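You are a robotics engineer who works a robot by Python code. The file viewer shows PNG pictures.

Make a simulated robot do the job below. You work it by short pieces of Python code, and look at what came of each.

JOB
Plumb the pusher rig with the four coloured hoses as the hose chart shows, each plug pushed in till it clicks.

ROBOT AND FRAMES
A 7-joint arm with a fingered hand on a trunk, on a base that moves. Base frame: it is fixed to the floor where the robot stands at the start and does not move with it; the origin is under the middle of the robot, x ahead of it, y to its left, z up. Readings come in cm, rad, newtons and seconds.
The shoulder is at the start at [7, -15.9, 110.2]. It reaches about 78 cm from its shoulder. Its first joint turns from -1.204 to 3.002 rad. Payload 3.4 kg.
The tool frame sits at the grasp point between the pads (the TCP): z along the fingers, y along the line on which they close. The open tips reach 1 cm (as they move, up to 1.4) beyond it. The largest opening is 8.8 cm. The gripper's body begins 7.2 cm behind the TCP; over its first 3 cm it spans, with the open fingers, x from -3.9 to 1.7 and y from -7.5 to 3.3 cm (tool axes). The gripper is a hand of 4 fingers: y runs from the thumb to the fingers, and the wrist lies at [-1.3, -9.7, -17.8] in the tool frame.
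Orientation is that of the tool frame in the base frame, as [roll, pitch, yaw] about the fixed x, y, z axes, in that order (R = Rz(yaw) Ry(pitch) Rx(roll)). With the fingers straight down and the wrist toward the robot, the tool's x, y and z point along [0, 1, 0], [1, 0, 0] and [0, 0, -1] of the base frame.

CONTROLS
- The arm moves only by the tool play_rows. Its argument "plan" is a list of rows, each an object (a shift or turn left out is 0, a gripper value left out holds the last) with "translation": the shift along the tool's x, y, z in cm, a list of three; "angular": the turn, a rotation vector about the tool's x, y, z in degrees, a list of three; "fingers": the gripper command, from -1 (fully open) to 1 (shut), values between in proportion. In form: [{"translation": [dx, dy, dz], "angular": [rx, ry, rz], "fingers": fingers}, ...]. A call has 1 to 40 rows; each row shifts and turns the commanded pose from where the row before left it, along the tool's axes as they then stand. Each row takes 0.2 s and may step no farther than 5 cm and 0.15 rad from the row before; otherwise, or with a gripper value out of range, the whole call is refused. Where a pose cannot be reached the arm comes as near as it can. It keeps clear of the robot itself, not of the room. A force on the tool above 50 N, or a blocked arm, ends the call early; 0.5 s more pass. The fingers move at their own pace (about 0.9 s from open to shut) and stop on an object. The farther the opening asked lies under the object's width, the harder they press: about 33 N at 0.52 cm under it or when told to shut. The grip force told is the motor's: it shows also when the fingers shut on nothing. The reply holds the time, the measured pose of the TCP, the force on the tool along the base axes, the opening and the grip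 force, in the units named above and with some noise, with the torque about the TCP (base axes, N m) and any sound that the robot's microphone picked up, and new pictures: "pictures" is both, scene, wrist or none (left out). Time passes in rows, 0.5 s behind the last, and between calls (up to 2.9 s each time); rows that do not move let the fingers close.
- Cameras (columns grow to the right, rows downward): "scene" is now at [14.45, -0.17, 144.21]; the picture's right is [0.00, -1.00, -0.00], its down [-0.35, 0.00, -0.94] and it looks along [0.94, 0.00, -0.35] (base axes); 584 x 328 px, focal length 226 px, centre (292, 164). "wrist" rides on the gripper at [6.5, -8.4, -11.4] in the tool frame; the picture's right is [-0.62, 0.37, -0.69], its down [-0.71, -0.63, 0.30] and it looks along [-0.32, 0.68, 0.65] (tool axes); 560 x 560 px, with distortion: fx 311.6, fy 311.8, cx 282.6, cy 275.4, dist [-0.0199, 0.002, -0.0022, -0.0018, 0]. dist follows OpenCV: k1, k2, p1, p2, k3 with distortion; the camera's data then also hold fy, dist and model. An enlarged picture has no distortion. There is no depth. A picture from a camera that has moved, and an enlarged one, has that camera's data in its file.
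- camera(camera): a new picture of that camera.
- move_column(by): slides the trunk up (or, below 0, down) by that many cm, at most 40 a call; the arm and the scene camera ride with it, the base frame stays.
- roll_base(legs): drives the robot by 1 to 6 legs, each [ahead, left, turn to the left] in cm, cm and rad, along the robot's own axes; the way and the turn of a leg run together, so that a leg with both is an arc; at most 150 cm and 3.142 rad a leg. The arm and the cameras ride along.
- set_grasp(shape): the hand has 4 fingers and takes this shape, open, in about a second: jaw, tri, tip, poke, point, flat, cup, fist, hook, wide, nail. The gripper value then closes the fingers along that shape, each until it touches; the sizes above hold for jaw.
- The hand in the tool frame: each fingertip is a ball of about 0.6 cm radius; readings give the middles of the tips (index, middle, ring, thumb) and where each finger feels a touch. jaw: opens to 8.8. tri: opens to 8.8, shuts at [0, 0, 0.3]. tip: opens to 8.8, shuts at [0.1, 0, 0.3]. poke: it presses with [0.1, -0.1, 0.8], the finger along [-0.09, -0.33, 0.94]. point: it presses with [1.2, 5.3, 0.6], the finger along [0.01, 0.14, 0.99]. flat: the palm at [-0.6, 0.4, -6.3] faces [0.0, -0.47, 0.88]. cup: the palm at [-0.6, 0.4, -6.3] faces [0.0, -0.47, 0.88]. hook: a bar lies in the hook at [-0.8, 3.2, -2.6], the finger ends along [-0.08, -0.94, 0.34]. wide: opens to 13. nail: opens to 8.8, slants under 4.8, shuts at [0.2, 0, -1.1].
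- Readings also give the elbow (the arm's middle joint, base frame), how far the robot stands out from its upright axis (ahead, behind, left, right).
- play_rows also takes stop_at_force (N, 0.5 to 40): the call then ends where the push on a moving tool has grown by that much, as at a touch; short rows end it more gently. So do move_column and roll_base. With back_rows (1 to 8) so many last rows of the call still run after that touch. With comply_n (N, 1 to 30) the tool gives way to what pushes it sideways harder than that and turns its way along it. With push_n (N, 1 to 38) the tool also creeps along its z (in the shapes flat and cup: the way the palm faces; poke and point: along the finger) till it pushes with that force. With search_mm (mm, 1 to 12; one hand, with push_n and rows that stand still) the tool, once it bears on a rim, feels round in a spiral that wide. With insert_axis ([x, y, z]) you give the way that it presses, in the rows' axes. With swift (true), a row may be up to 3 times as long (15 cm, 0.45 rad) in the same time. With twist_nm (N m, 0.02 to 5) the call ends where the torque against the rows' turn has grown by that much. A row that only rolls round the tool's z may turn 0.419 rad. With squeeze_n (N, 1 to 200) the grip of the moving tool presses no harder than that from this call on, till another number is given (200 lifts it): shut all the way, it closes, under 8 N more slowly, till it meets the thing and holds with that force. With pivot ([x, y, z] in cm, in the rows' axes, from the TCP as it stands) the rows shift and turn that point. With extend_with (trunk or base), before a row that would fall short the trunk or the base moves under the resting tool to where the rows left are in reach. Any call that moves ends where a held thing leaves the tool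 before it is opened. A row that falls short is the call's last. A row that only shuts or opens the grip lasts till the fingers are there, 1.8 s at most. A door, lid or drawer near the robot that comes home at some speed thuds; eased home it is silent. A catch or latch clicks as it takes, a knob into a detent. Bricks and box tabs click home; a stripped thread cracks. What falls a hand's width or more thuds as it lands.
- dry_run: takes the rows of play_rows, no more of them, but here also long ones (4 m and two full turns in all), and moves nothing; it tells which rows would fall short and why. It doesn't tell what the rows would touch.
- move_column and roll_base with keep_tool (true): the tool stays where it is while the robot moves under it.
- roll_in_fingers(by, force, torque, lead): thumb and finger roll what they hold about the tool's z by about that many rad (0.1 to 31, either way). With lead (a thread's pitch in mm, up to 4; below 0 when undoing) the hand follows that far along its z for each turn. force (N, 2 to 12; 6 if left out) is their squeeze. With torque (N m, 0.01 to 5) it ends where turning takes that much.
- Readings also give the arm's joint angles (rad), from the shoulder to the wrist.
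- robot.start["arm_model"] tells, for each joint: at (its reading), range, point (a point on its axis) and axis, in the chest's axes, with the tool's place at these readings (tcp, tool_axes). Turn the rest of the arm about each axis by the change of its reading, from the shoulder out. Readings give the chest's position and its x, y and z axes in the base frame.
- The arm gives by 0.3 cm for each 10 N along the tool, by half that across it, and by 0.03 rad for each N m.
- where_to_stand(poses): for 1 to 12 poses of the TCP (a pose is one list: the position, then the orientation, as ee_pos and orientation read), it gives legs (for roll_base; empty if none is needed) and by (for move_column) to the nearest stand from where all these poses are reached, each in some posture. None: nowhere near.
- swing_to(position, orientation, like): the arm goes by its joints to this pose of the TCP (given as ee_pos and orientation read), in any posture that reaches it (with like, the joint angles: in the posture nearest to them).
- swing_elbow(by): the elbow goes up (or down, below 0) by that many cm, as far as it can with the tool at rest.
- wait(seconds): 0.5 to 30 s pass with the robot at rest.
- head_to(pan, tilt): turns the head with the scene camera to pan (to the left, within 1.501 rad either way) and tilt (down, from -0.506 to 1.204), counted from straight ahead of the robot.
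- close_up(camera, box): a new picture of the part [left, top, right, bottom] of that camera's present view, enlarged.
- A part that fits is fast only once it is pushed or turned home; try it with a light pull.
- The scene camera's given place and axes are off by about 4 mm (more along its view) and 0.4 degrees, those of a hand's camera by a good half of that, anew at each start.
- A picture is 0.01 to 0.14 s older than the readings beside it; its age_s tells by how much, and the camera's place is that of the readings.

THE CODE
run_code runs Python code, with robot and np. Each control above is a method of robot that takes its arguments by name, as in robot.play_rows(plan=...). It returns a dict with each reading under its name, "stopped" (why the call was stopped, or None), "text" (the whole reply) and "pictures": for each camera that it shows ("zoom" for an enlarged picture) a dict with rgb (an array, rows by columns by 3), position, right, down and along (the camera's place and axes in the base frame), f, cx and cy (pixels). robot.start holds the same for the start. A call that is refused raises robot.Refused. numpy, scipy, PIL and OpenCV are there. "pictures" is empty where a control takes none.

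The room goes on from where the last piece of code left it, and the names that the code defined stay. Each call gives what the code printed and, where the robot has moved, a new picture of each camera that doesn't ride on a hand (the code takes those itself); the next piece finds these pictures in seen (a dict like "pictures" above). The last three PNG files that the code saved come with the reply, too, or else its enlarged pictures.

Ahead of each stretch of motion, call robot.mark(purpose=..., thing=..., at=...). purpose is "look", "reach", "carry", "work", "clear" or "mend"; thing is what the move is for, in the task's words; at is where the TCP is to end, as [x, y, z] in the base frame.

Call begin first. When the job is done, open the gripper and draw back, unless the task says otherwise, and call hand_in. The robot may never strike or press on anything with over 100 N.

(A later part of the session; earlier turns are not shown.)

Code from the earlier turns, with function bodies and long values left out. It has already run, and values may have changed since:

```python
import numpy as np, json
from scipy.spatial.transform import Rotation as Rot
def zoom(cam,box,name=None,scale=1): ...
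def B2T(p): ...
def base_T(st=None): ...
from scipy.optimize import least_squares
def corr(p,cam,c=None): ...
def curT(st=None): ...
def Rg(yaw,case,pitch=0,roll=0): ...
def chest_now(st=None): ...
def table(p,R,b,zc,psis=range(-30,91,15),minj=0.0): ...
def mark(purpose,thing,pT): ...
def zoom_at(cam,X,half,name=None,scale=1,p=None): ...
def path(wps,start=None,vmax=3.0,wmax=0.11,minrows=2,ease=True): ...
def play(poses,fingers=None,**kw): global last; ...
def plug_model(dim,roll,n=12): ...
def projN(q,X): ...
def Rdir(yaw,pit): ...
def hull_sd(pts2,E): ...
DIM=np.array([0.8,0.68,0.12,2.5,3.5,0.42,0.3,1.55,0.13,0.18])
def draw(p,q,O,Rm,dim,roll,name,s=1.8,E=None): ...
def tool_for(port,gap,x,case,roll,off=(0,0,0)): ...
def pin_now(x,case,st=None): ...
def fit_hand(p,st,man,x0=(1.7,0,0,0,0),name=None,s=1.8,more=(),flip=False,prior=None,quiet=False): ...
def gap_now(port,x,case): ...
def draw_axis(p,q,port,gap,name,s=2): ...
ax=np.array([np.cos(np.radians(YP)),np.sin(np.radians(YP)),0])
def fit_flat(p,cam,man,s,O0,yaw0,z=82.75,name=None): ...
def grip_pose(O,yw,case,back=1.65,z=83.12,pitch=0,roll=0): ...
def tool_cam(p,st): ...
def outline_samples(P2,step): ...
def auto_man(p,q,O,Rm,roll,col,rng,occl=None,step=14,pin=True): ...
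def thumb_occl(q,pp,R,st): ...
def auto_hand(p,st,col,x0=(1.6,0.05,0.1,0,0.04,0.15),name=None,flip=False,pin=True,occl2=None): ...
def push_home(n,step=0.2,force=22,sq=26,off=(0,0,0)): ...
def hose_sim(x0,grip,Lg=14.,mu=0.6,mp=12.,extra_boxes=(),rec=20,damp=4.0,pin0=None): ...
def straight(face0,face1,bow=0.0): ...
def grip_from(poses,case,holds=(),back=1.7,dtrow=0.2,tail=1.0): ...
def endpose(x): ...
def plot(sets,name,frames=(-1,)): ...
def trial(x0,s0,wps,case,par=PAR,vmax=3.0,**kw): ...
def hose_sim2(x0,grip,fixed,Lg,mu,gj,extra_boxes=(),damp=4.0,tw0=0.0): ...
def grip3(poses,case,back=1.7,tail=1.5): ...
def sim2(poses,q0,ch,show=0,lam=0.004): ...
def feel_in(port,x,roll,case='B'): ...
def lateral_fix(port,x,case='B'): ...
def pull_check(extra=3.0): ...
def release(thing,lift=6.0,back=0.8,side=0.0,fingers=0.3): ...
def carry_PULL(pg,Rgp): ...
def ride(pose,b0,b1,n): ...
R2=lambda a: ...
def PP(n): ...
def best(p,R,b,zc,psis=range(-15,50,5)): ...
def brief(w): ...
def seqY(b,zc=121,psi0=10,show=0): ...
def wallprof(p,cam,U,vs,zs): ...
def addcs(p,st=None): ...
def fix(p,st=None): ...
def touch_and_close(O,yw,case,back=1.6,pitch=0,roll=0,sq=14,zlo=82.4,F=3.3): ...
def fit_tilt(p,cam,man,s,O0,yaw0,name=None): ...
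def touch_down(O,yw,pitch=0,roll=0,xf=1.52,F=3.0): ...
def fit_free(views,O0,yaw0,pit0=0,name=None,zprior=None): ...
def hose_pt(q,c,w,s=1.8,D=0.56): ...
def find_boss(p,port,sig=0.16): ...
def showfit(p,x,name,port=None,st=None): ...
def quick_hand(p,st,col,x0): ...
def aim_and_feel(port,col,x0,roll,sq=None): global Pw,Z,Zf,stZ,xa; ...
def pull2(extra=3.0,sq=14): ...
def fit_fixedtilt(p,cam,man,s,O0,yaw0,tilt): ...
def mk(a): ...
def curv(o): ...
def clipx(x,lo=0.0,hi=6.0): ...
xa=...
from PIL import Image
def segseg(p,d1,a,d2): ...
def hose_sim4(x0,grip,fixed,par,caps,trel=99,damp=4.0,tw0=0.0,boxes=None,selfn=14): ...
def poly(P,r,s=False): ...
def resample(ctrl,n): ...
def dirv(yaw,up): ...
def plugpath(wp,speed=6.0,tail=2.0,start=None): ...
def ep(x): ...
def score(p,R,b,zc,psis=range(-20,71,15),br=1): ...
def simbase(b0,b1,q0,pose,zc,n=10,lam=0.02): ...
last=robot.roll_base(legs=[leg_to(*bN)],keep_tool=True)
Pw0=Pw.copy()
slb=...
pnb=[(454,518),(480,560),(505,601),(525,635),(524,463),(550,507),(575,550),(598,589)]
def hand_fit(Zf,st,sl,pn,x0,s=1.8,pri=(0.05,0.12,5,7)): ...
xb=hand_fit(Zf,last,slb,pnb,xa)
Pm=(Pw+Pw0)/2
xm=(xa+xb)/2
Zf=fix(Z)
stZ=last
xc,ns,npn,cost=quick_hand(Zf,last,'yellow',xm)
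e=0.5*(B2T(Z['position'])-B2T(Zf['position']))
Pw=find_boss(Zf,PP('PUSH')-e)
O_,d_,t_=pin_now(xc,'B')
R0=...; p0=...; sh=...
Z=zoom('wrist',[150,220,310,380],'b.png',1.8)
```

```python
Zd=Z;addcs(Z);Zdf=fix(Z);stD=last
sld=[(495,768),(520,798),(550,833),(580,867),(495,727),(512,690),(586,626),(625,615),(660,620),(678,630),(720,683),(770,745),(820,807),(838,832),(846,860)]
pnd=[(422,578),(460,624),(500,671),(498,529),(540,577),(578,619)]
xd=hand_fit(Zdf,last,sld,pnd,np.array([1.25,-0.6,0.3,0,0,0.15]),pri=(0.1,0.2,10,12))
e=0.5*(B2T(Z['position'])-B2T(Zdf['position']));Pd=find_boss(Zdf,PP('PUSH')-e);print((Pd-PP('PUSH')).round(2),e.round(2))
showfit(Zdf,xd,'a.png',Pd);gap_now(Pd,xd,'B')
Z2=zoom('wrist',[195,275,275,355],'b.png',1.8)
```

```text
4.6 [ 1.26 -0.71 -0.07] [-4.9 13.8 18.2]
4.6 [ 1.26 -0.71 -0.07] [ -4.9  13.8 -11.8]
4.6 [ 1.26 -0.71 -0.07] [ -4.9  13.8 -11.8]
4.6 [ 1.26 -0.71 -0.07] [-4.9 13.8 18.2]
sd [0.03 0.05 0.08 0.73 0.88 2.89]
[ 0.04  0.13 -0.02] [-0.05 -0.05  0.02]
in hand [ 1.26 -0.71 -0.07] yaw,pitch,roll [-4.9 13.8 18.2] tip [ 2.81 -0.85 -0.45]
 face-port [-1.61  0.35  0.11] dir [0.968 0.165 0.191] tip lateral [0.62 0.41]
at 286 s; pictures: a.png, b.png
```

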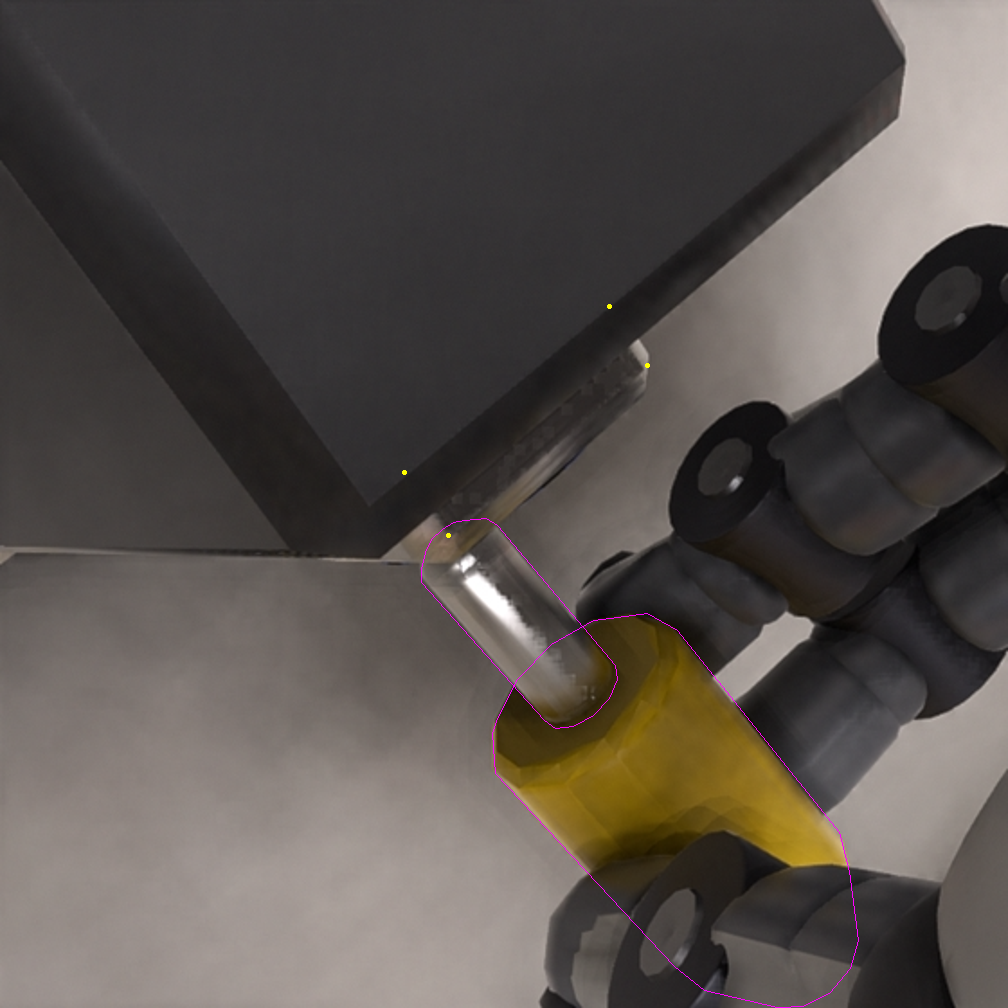

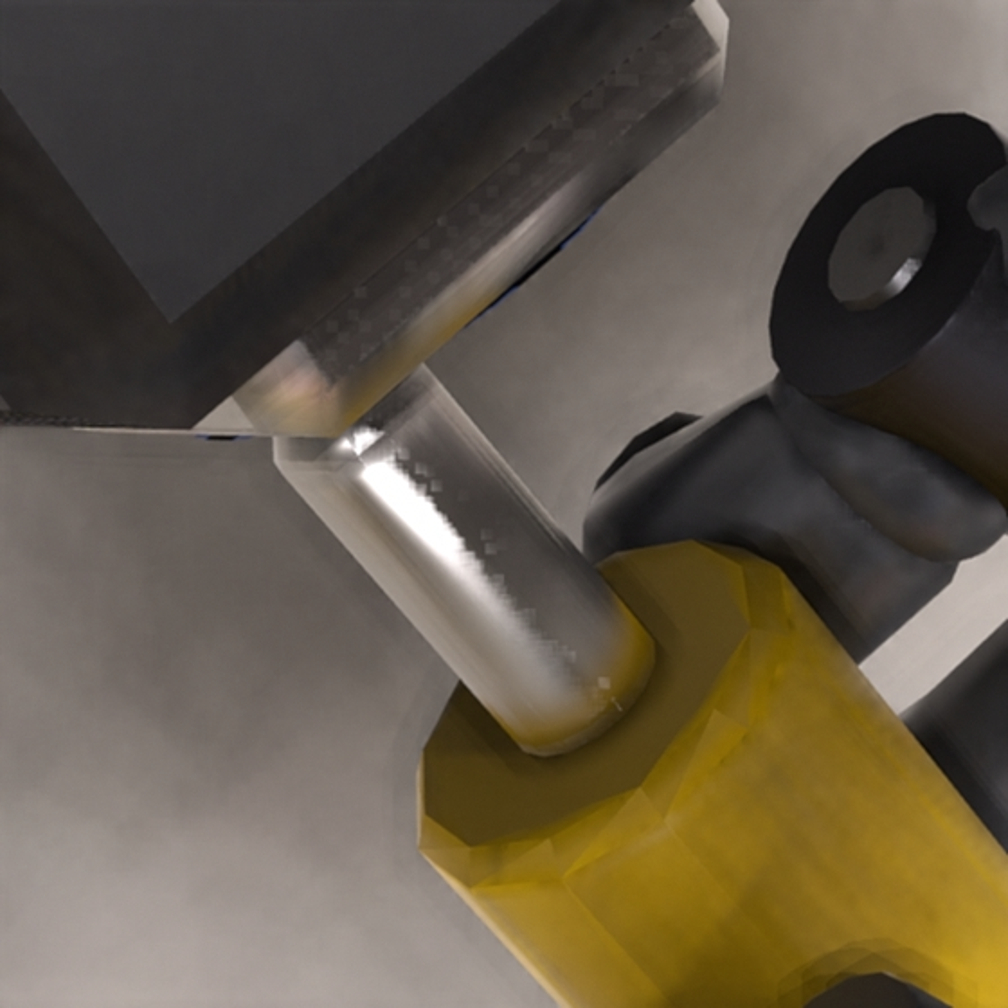

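```python
xe_=np.array([1.3,-0.5,0.0,np.radians(1),np.radians(9),0.2])
pe,Re=tool_for(PP('PUSH')+[0,0.05,-0.15],2.1,xe_,'B',15);p0,R0=curT();print(pe.round(2),np.degrees((Rot.from_matrix(R0).inv()*Rot.from_matrix(Re)).as_rotvec()).round(1))
ps=[(p0-ax*0.35,R0)]+path([(pe,Re)],start=(p0-ax*0.35,R0),vmax=0.3,wmax=0.05,ease=False);qs,w=sim2(ps,np.array(last['joint angles']),chest_now(),show=1,lam=0.02);print(brief(w))
play(ps)
Z=zoom('wrist',[150,220,310,380]);addcs(Z);Zf=fix(Z);stZ=last
xc,ns,npn,cost=quick_hand(Zf,last,'yellow',xe_);e=0.5*(B2T(Z['position'])-B2T(Zf['position']));Pw=find_boss(Zf,PP('PUSH')-e);print(ns,npn,round(cost,1),'port-PP',(Pw-PP('PUSH')).round(2),e.round(2))
showfit(Zf,xc,'a.png',Pw);gap_now(Pw,xc,'B')
Z2=zoom('wrist',[200,275,295,370],'b.png',1.8);print(Z2['rgb'].shape,Z2['f'])
```

```text
[ 91.   -25.16  86.86] [ 0.  -3.2  6.1]
   0 [ 91.3 -25.   86.9] [ 2.17  0.58 -0.89  1.98  1.78 -0.13 -0.82] psi -29 jm (0.53, 4) chart (4.5, 'fore') rig (2.2, 'cam')
   1 [ 91.2 -25.1  86.9] [ 2.04  0.49 -0.91  1.96  1.55 -0.23 -0.48] psi -38 jm (0.55, 4) chart (5.2, 'fore') rig (2.1, 'cam')
   2 [ 91.1 -25.1  86.9] [ 1.96  0.43 -0.92  1.95  1.45 -0.31 -0.29] psi -44 jm (0.57, 4) chart (5.7, 'fore') rig (2.0, 'cam')
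   3 [ 91.  -25.2  86.9] [ 1.88  0.38 -0.94  1.93  1.4  -0.39 -0.16] psi -50 jm (0.59, 4) chart (6.2, 'hand7') rig (2.0, 'cam')
{'chart': (4.5, 'fore', 0), 'rig': (2.0, 'cam', 2), 'head': (14.0, 'upper', 0), 'jm': (0.53, 4, 0), '-step': (-0.34, '', 1)}
t 287.1 stopped None TCP [ 91.19 -25.05  86.96] x [ 0.986  0.071 -0.149] z [-0.163  0.252 -0.954]
 F(T) [0.3 0.5 0. ] M [-0.01  0.01 -0.05] open 0.48 grip 23.8 tips [[0.93, 0.48, 0.4], [-0.87, 0.45, 0.17], [-2.14, -0.26, -5.54], [0.15, -1.6, 0.25]]
 q [ 2.503  0.803 -0.845  1.934  1.815  0.332 -1.016] psi -3.9 base [52.46 12.23  0.45] chest z 121.15 {'chart': (5.7, 'fore'), 'rig': (1.7, 'cam'), 'wall': (28.9, 'cam'), 'head': (14.0, 'upper'), 'chest': (14.4, 'upper')}
  * touch : [[0.99, 0.31, 0.3], [-0.72, 0.15, 0.41], None, [0.14, -1.33, 0.26]]
  * joints allow a turn about the tool's z of : [2.618, 0.0]
25 24 17.4 port-PP [-0.1  -0.07 -0.04] [-0.05  0.01  0.04]
in hand [ 1.49 -0.36 -0.01] yaw,pitch,roll [ 5.1 20.2  1.8] tip [ 2.98 -0.23 -0.56]
 face-port [-1.63  0.09 -0.07] dir [ 0.98  -0.101  0.169] tip lateral [-0.07  0.2 ]
(560, 560, 3) 1829.5
at 289 s; pictures: scene, a.png, b.png
```

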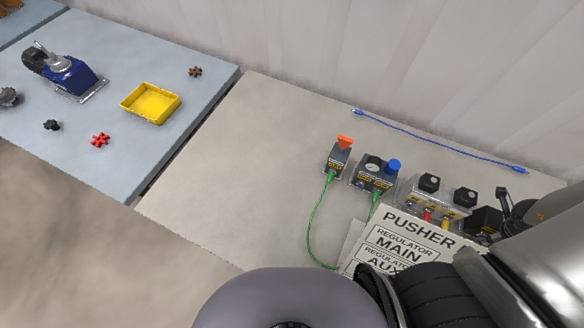

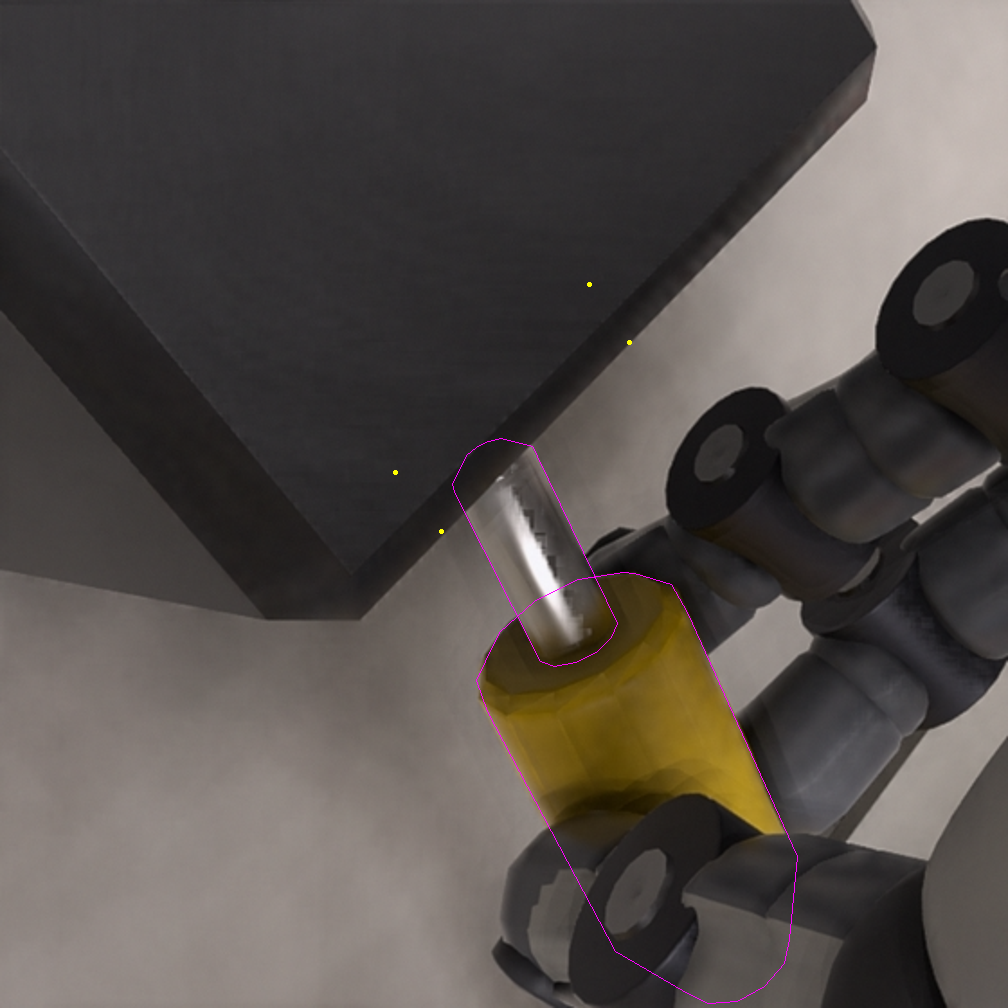

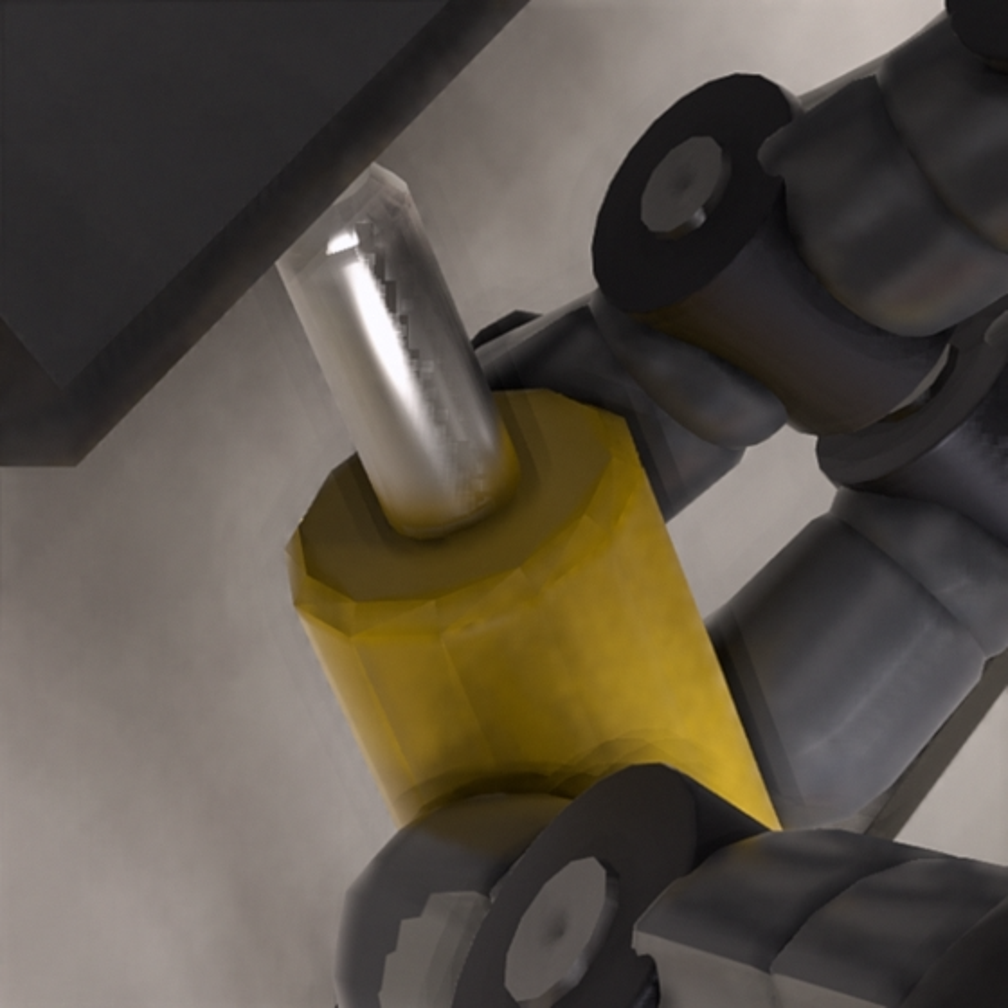

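```python
Z=zoom('wrist',[150,220,310,380]);Zf=fix(Z)
xc,ns,npn,cost=quick_hand(Zf,last,'yellow',xc);print(ns,npn,round(cost,1));showfit(Zf,xc,'a.png');gap_now(PP('PUSH'),xc,'B')
W=robot.camera(camera='wrist')['pictures']['wrist'];Image.fromarray(W['rgb']).resize((1120,1120)).save('w.png')
```

```text
23 16 38.3
in hand [1.41 0.04 0.06] yaw,pitch,roll [24.6 33.9 24.1] tip [ 2.62  0.59 -0.83]
 face-port [-1.8  -0.34 -0.27] dir [ 0.845 -0.421  0.33 ] tip lateral [-1.02  0.26]
at 293 s; pictures: a.png, w.png
```

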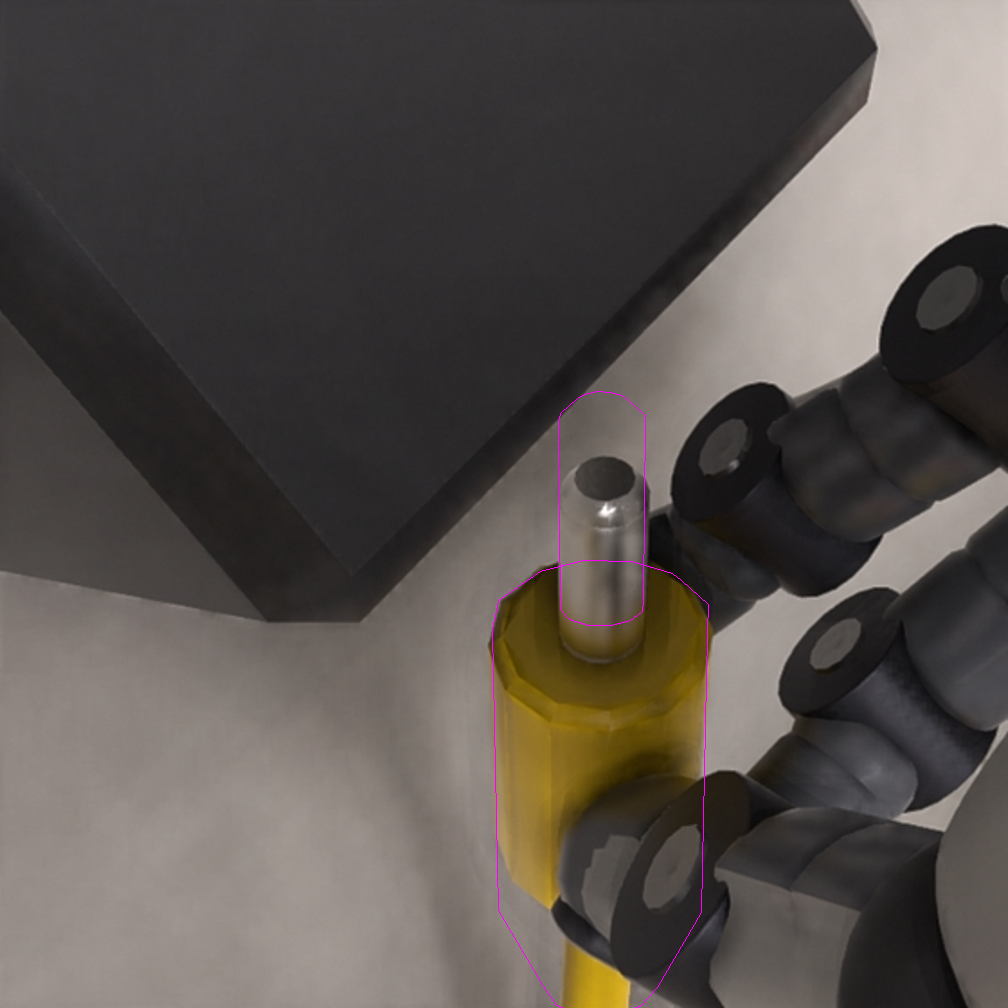

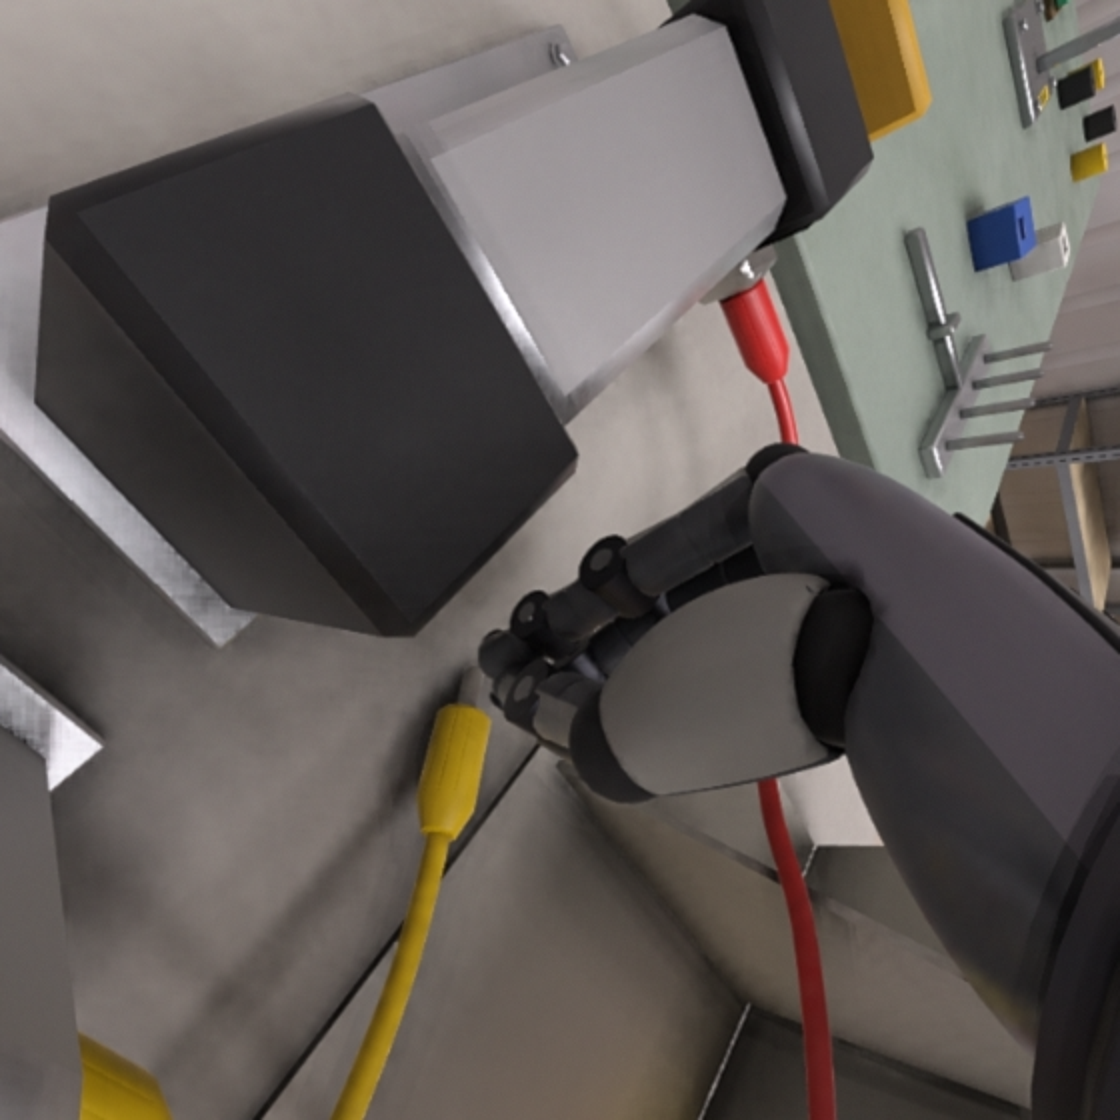

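```python
Z=zoom('wrist',[170,310,300,440],'a.png',1.8);Zdraw=Z;Zf=fix(Z)
Zh=zoom('wrist',[130,390,300,560],'b.png',1.8)
b=base_T(last)
for rol,pit in ((15,0),(6,4),(3,4)):
    print('roll',rol,'lean',pit);table([92.9,-24.9,87.15],Rg(7,'B',pit,rol),b,121.2,psis=range(-40,41,10),minj=0.1)
```

```text
roll 15 lean 0
   -40 [ 2.02  0.47 -0.91  1.98  1.87 -0.3  -0.73] 0.54 chart 5.1/fore rig 1.0/hand9
   -40 [ 2.02  0.47 -0.91  1.98 -1.27  0.3   2.41] 0.54 chart 5.1/fore rig 1.0/hand9
   -30 [ 2.16  0.56 -0.89  1.98  1.98 -0.17 -0.95] 0.54 chart 5.0/fore rig 1.0/hand9
   -30 [ 2.16  0.56 -0.89  1.98 -1.16  0.17  2.19] 0.54 chart 5.0/fore rig 1.0/hand9
   -20 [ 2.3   0.66 -0.87  1.98 -0.26  0.06  1.19] 0.54 chart 4.8/fore rig 1.0/hand9
   -10 [ 2.45  0.75 -0.88  1.98 -2.05 -0.14  2.88] 0.12 chart 4.6/fore rig 1.0/hand9
   -10 [ 2.45  0.75 -0.88  1.98  1.09  0.14 -0.26] 0.52 chart 4.6/fore rig 1.0/hand9
   -10 [-0.7   2.39  2.26  1.98 -2.05 -0.14  2.88] 0.12 chart 4.6/fore rig 1.0/hand9
   -10 [-0.7   2.39  2.26  1.98  1.09  0.14 -0.26] 0.18 chart 4.6/fore rig 1.0/hand9
   0 [ 2.61  0.85 -0.91  1.98 -1.88 -0.27  2.61] 0.35 chart 4.4/fore rig 1.0/hand9
   0 [ 2.61  0.85 -0.91  1.98  1.26  0.27 -0.54] 0.35 chart 4.4/fore rig 1.0/hand9
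   0 [-0.53  2.3   2.23  1.98 -1.88 -0.27  2.61] 0.27 chart 4.4/fore rig 1.0/hand9
   0 [-0.53  2.3   2.23  1.98  1.26  0.27 -0.54] 0.27 chart 4.4/fore rig 1.0/hand9
   10 [ 2.8   0.93 -0.96  1.98 -1.86 -0.41  2.48] 0.16 chart 4.1/fore rig 1.0/hand9
   10 [ 2.8   0.93 -0.96  1.98  1.28  0.41 -0.66] 0.16 chart 4.1/fore rig 1.0/hand9
   10 [-0.34  2.21  2.18  1.98 -1.86 -0.41  2.48] 0.36 chart 4.1/fore rig 1.0/hand9
   10 [-0.34  2.21  2.18  1.98  1.28  0.41 -0.66] 0.36 chart 4.1/fore rig 1.0/hand9
   20 [-0.11  2.13  2.08  1.98 -1.88 -0.54  2.38] 0.44 chart 3.5/fore rig 1.0/hand9
   20 [-0.11  2.13  2.08  1.98  1.26  0.54 -0.76] 0.44 chart 3.5/fore rig 1.0/hand9
   30 [ 0.15  2.06  1.94  1.98 -1.92 -0.68  2.3 ] 0.5 chart 2.9/fore rig 1.0/hand9
   30 [ 0.15  2.06  1.94  1.98  1.23  0.68 -0.84] 0.5 chart 2.9/fore rig 1.0/hand9
   40 [ 0.47  2.02  1.75  1.98 -1.96 -0.81  2.23] 0.54 chart 2.2/fore rig 1.0/hand9
   40 [ 0.47  2.02  1.75  1.98  1.18  0.81 -0.91] 0.54 chart 2.2/fore rig 1.0/hand9
roll 6 lean 4
   -40 [ 2.    0.42 -0.85  2.08  2.74 -0.32 -1.48] 0.12 chart 3.7/fore rig 1.3/hand9
   -40 [ 2.    0.42 -0.85  2.08 -0.4   0.32  1.66] 0.44 chart 3.7/fore rig 1.3/hand9
   -30 [ 2.13  0.52 -0.82  2.08 -0.03  0.28  1.17] 0.44 chart 3.5/fore rig 1.3/hand9
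   -20 [ 2.26  0.63 -0.81  2.08  0.36  0.31  0.67] 0.44 chart 3.4/fore rig 1.3/hand9
   -10 [ 2.4   0.73 -0.82  2.08 -2.51 -0.38 -2.86] 0.14 chart 3.2/fore rig 1.3/hand9
   -10 [ 2.4   0.73 -0.82  2.08  0.63  0.38  0.28] 0.44 chart 3.2/fore rig 1.3/hand9
   -10 [-0.74  2.41  2.32  2.08 -2.51 -0.38 -2.86] 0.14 chart 3.2/fore rig 1.3/hand9
   -10 [-0.74  2.41  2.32  2.08  0.63  0.38  0.28] 0.16 chart 3.2/fore rig 1.3/hand9
   0 [ 2.56  0.84 -0.85  2.08  0.78  0.48  0.01] 0.4 chart 2.9/fore rig 1.3/hand9
   0 [-0.58  2.31  2.29  2.08  0.78  0.48  0.01] 0.26 chart 2.9/fore rig 1.3/hand9
   10 [ 2.75  0.93 -0.91  2.08  0.86  0.59 -0.19] 0.22 chart 2.6/fore rig 1.3/hand9
   10 [-0.39  2.21  2.23  2.08  0.86  0.59 -0.19] 0.33 chart 2.6/fore rig 1.3/hand9
   20 [-0.17  2.12  2.13  2.08 -2.25 -0.7   2.8 ] 0.2 chart 2.0/fore rig 1.3/hand9
   20 [-0.17  2.12  2.13  2.08  0.89  0.7  -0.34] 0.44 chart 2.0/fore rig 1.3/hand9
   30 [ 0.11  2.05  1.97  2.08 -2.24 -0.81  2.67] 0.34 chart 1.4/fore rig 1.3/hand9
   30 [ 0.11  2.05  1.97  2.08  0.9   0.81 -0.48] 0.44 chart 1.4/fore rig 1.3/hand9
   40 [ 0.45  2.    1.75  2.08 -2.26 -0.93  2.54] 0.44 chart 0.7/fore rig 1.3/hand9
   40 [ 0.45  2.    1.75  2.08  0.88  0.93 -0.6 ] 0.44 chart 0.7/fore rig 1.3/hand9
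roll 3 lean 4
   -40 [ 1.98  0.4  -0.82  2.09 -0.18  0.33  1.47] 0.42 chart 3.6/fore rig 1.3/hand9
   -30 [ 2.11  0.51 -0.8   2.09  0.17  0.33  1.01] 0.42 chart 3.5/fore rig 1.3/hand9
   -20 [ 2.24  0.62 -0.78  2.09 -2.68 -0.37 -2.55] 0.19 chart 3.3/fore rig 1.3/hand9
   -20 [ 2.24  0.62 -0.78  2.09  0.47  0.37  0.59] 0.42 chart 3.3/fore rig 1.3/hand9
   -10 [ 2.38  0.72 -0.79  2.09 -2.48 -0.45 -2.86] 0.14 chart 3.1/fore rig 1.3/hand9
   -10 [ 2.38  0.72 -0.79  2.09  0.66  0.45  0.28] 0.42 chart 3.1/fore rig 1.3/hand9
   -10 [-0.77  2.42  2.36  2.09 -2.48 -0.45 -2.86] 0.14 chart 3.1/fore rig 1.3/hand9
   -10 [-0.77  2.42  2.36  2.09  0.66  0.45  0.28] 0.15 chart 3.1/fore rig 1.3/hand9
   0 [ 2.53  0.83 -0.81  2.09  0.77  0.55  0.05] 0.42 chart 2.9/fore rig 1.3/hand9
   0 [-0.61  2.31  2.33  2.09  0.77  0.55  0.05] 0.24 chart 2.9/fore rig 1.3/hand9
   10 [ 2.71  0.93 -0.87  2.09  0.83  0.66 -0.13] 0.25 chart 2.5/fore rig 1.3/hand9
   10 [-0.43  2.21  2.27  2.09  0.83  0.66 -0.13] 0.29 chart 2.5/fore rig 1.3/hand9
   20 [-0.21  2.11  2.17  2.09 -2.29 -0.77  2.86] 0.14 chart 1.9/fore rig 1.3/hand9
   20 [-0.21  2.11  2.17  2.09  0.85  0.77 -0.28] 0.4 chart 1.9/fore rig 1.3/hand9
   30 [ 0.07  2.04  2.01  2.09 -2.29 -0.88  2.73] 0.28 chart 1.2/fore rig 1.3/hand9
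   30 [ 0.07  2.04  2.01  2.09  0.85  0.88 -0.42] 0.42 chart 1.2/fore rig 1.3/hand9
   40 [ 0.41  1.99  1.78  2.09 -2.31 -0.99  2.6 ] 0.4 chart 0.5/fore rig 1.3/hand9
   40 [ 0.41  1.99  1.78  2.09  0.83  0.99 -0.54] 0.42 chart 0.6/fore rig 1.3/hand9
at 293 s; pictures: a.png, b.png
```

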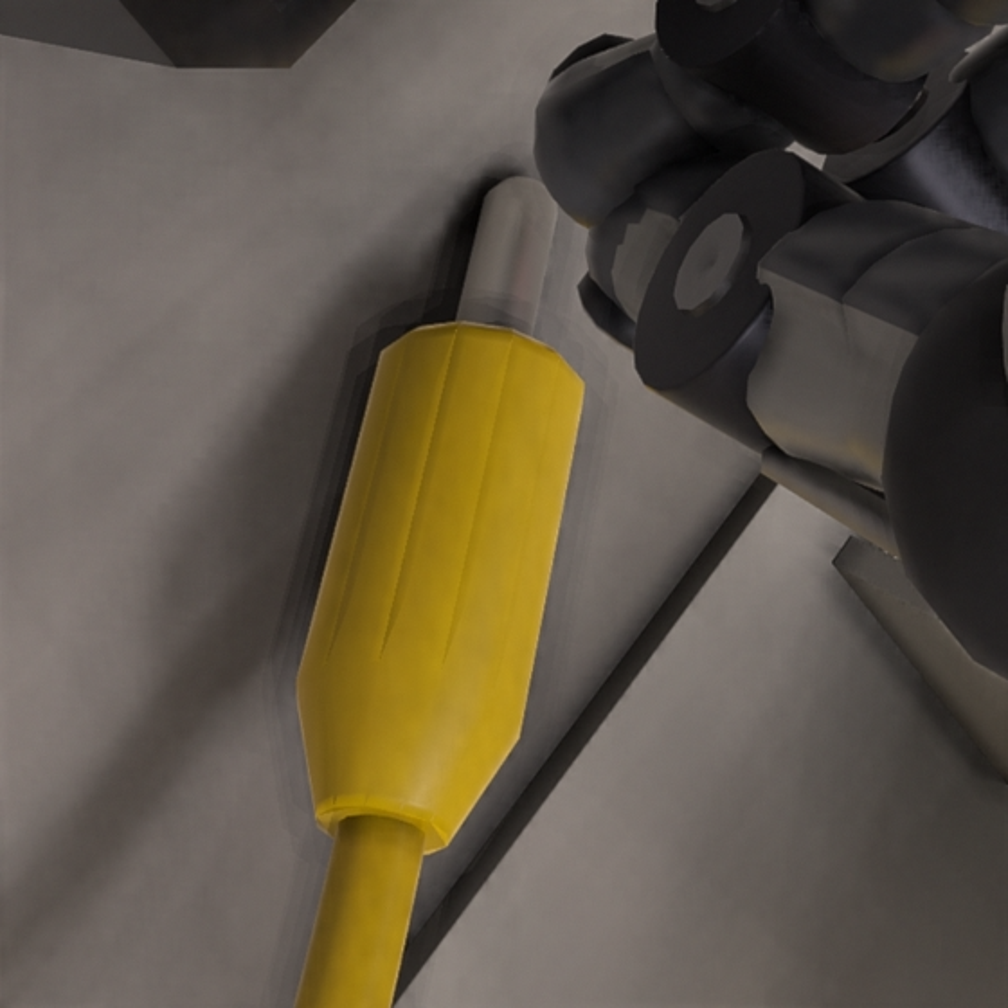

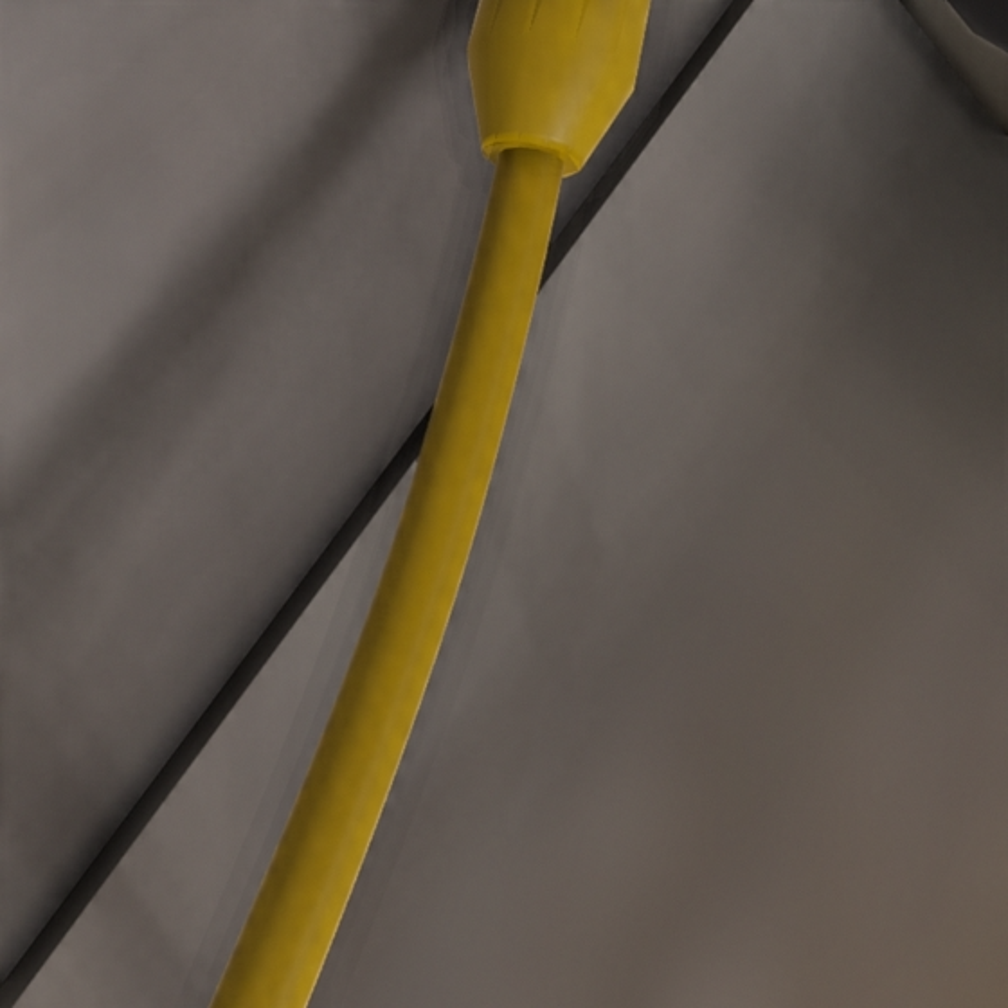

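```python
sl=[(380,353),(360,433),(340,513),(320,593),(297,687),(306,750),(316,812),(414,328),(457,321),(512,329),(556,352),(584,381),(570,460),(552,555),(535,648),(519,737),(483,792),(447,845)]
pn=[(458,315),(470,258),(484,198),(497,182),(520,176),(532,330),(543,277),(553,228)]
O,yw,tl=fit_tilt(Zf,'w',(sl,pn),1.8,[89,-26,82.75],-80,name='a.png')
O2,yw2,tl2=fit_free([(corr(Zf,'w'),(sl,pn),1.8)],O,yw,tl)
Zhf=corr(fix(Zh),'w')
for c,w_ in [((528,175),65),((462,450),72),((385,700),82),((270,990),92)]: print(hose_pt(Zhf,c,w_))
```

```text
cost 8.3 face [ 89.25 -24.46  82.75] yaw -74.0 nose down 25.6 dir [ 0.248 -0.867 -0.432]
cost 6.7 face [ 89.33 -24.42  82.88] yaw -74.7 nose down 26.4 sd [0.02 0.01 0.03 0.37 0.42]
[ 88.7 -21.3  84.8]
[ 88.3 -19.5  85.7]
[ 88.6 -18.2  86.9]
[ 88.7 -16.8  87.7]
at 293 s; pictures: a.png
```

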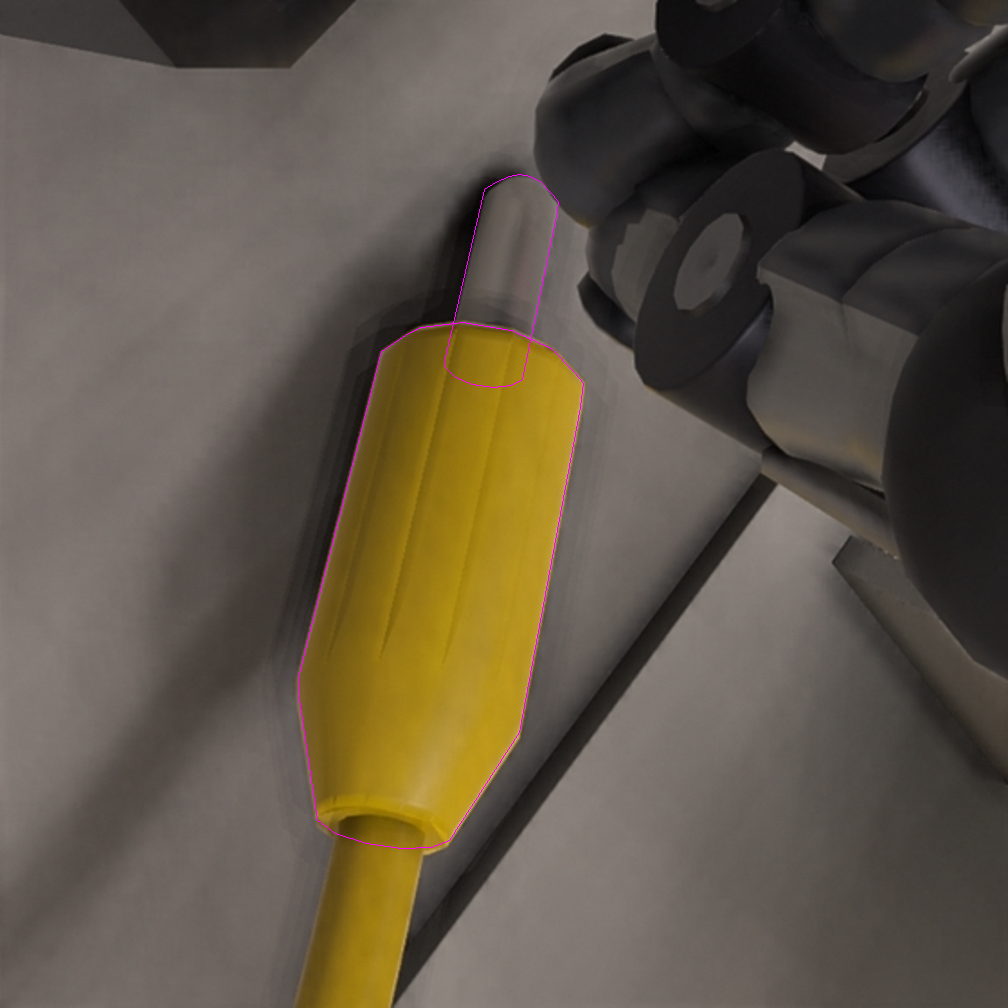

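```python
Og,ywg,tg=O2.copy(),yw2,tl2;Og[2]=82.9;Og[0]+=0.015
Rq=Rg(ywg,'B',0,0)@Rot.from_euler('y',-tg,degrees=True).as_matrix()@Rot.from_euler('x',10,degrees=True).as_matrix()@Rot.from_euler('y',4,degrees=True).as_matrix()
print('plug dir in tool',(Rq.T@dirv(ywg,-tg)).round(3))
pq=Og-Rq@[1.58,-0.03,0.38];print(pq.round(2))
wR=[((90.0,-24.3,87.6),Rg(-38,'B',-12,12)),(pq-Rq[:,2]*3.0,Rq),(pq-Rq[:,2]*1.4,Rq)]
ps=path(wR,vmax=1.5,wmax=0.13);qs,w=sim2(ps+[(pq,Rq)],np.array(last['joint angles']),chest_now(),show=2,lam=0.02);print(len(ps),brief(w))
if w['chart'][0]>0.5 and w['rig'][0]>0.7 and w['jm'][0]>0.15:
    mark('mend','yellow hose plug',pq)
    play(ps,fingers=0.3,stop_at_force=6)
    Z=zoom('wrist',[150,240,350,440],'a.png',1.8);addcs(Z);Zf=fix(Z);Zdraw=Z
    draw(Z,corr(Zf,'w'),Og,Rdir(np.radians(ywg),0)@Rot.from_euler('y',np.radians(tg)).as_matrix(),DIM,0.15,'a.png',1.8)
```

```text
plug dir in tool [ 0.998 -0.     0.07 ]
[ 88.92 -23.17  83.85]
   1 [ 90.9 -24.8  87.3] [ 2.54  0.82 -0.83  1.91  1.99  0.44 -1.04] psi -1 jm (0.43, 1) chart (6.1, 'hand7') rig (2.8, 'cam')
   3 [ 90.5 -24.4  87.5] [ 2.56  0.85 -0.81  1.86  2.15  0.58 -0.99] psi 2 jm (0.41, 1) chart (5.7, 'hand7') rig (2.9, 'hand4')
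   5 [ 90.  -24.3  87.6] [ 2.54  0.86 -0.8   1.81  2.33  0.68 -0.94] psi 2 jm (0.43, 1) chart (4.6, 'hand9') rig (2.9, 'hand4')
   7 [ 89.5 -24.3  87.5] [ 2.57  0.94 -0.81  1.71  2.49  0.83 -0.93] psi 5 jm (0.38, 5) chart (3.4, 'hand9') rig (2.7, 'hand4')
   9 [ 89.  -24.4  87.2] [ 2.61  1.03 -0.83  1.6   2.6   0.98 -0.88] psi 8 jm (0.26, 5) chart (2.2, 'hand9') rig (2.5, 'hand4')
   11 [ 88.7 -24.4  86.6] [ 2.65  1.13 -0.85  1.48  2.7   1.11 -0.8 ] psi 11 jm (0.17, 5) chart (1.4, 'hand9') rig (2.2, 'hand4')
   13 [ 88.8 -23.7  85.1] [ 2.64  1.18 -0.8   1.47  2.64  1.1  -0.75] psi 14 jm (0.22, 5) chart (1.3, 'hand9') rig (1.5, 'hand4')
   14 [ 88.9 -23.2  83.8] [ 2.59  1.21 -0.74  1.46  2.62  1.09 -0.72] psi 15 jm (0.25, 5) chart (1.4, 'hand9') rig (1.1, 'cam')
14 {'chart': (1.3, 'hand9', 12), 'rig': (1.1, 'cam', 14), 'head': (14.0, 'upper', 0), 'jm': (0.17, 5, 11), '-step': (-0.1, '', 1)}
t 296.6 stopped None TCP [ 88.73 -23.91  85.  ] x [ 0.232 -0.895 -0.381] z [ 0.073  0.407 -0.911]
 F(T) [-0.5 -0.6  0. ] M [0.   0.02 0.04] open 3.03 grip 0.1 tips [[0.69, 2.07, 0.34], [-0.68, 2.05, 0.32], [-2.1, -0.58, -4.53], [-0.02, -2.2, 0.2]]
 q [ 2.669  1.194 -0.817  1.478  2.618  1.093 -0.737] psi 14.7 base [52.46 12.23  0.45] chest z 121.36 {'chart': (1.1, 'hand9'), 'rig': (1.7, 'hand4'), 'wall': (29.4, 'fore'), 'head': (14.0, 'upper'), 'chest': (15.7, 'upper')}
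  * joints allow a turn about the tool's z of : [0.873, -4.189]
at 297 s; pictures: scene, a.png
```

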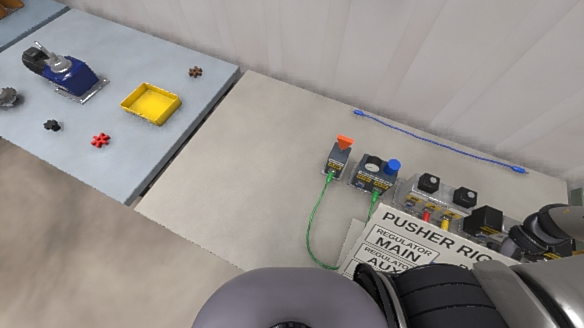

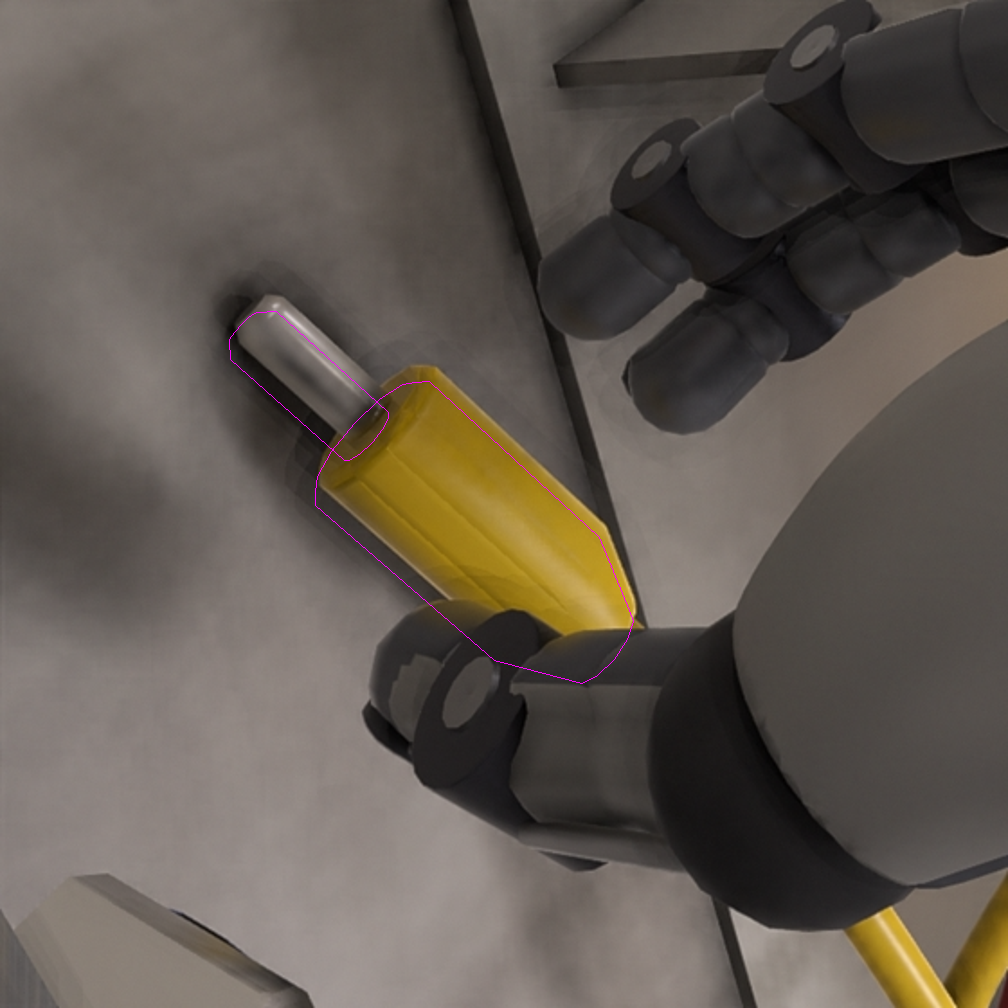

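```python
p0,R0=curT();q=corr(Zf,'w');oc=thumb_occl(q,p0,R0,last)
Oa,ya,ta=Og.copy(),ywg,tg
for rng in (24,12,6,5):
    Rm=Rdir(np.radians(ya),0)@Rot.from_euler('y',np.radians(ta)).as_matrix()
    Es,Ep=auto_man(Zf,q,Oa,Rm,0.15,'yellow',rng,oc,pin=rng<10)
    Oa,ya,ta=fit_free([(q,(Es,Ep),1.0)],Oa,ya,ta,zprior=(82.95,0.06 if rng>10 else 1))
    print(len(Es),len(Ep),'in tool',(R0.T@(Oa-p0)).round(2),(R0.T@dirv(ya,-ta)).round(3))
sl3=[(319,480),(360,517),(405,558),(445,594),(322,456),(334,435),(385,384),(415,366),(437,368),(490,417),(550,473),(606,525),(621,565),(636,605)]
pn3=[(238,318),(253,303),(272,294),(286,298),(330,338),(375,380),(238,340),(280,382),(325,423)]
Ob,yb,tb=fit_free([(q,(sl3,pn3),1.8)],Oa,ya,ta,name='a.png');print('in tool',(R0.T@(Ob-p0)).round(2),(R0.T@dirv(yb,-tb)).round(3))
print('cam e',(B2T(Z['position'])-B2T(Zf['position'])).round(2), 'prev est in tool',(R0.T@(Og-p0)).round(2))
```

```text
cost 3.6 face [ 89.26 -24.58  82.94] yaw -75.7 nose down 27.8 sd [0.04 0.03 0.05 0.86 1.58]
22 0 in tool [ 1.51 -0.06  1.65] [0.996 0.02  0.091]
cost 4.1 face [ 89.25 -24.57  82.94] yaw -75.5 nose down 26.9 sd [0.04 0.03 0.05 0.88 1.53]
23 0 in tool [ 1.5  -0.06  1.65] [0.997 0.013 0.078]
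cost 18.5 face [ 89.29 -24.58  83.01] yaw -73.8 nose down 23.4 sd [0.05 0.05 0.08 0.46 1.12]
22 24 in tool [ 1.49 -0.11  1.58] [ 0.999 -0.024  0.021]
cost 14.1 face [ 89.34 -24.62  83.09] yaw -72.9 nose down 21.6 sd [0.03 0.03 0.05 0.37 0.8 ]
23 22 in tool [ 1.51 -0.16  1.49] [ 0.999 -0.043 -0.006]
cost 9.4 face [ 89.29 -24.6   83.  ] yaw -74.0 nose down 24.2 sd [0.05 0.05 0.08 0.52 1.11]
in tool [ 1.51 -0.1   1.58] [ 0.999 -0.018  0.035]
cam e [-0.02 -0.03 -0.08] prev est in tool [ 1.4  -0.17  1.75]
at 297 s; pictures: a.png
```

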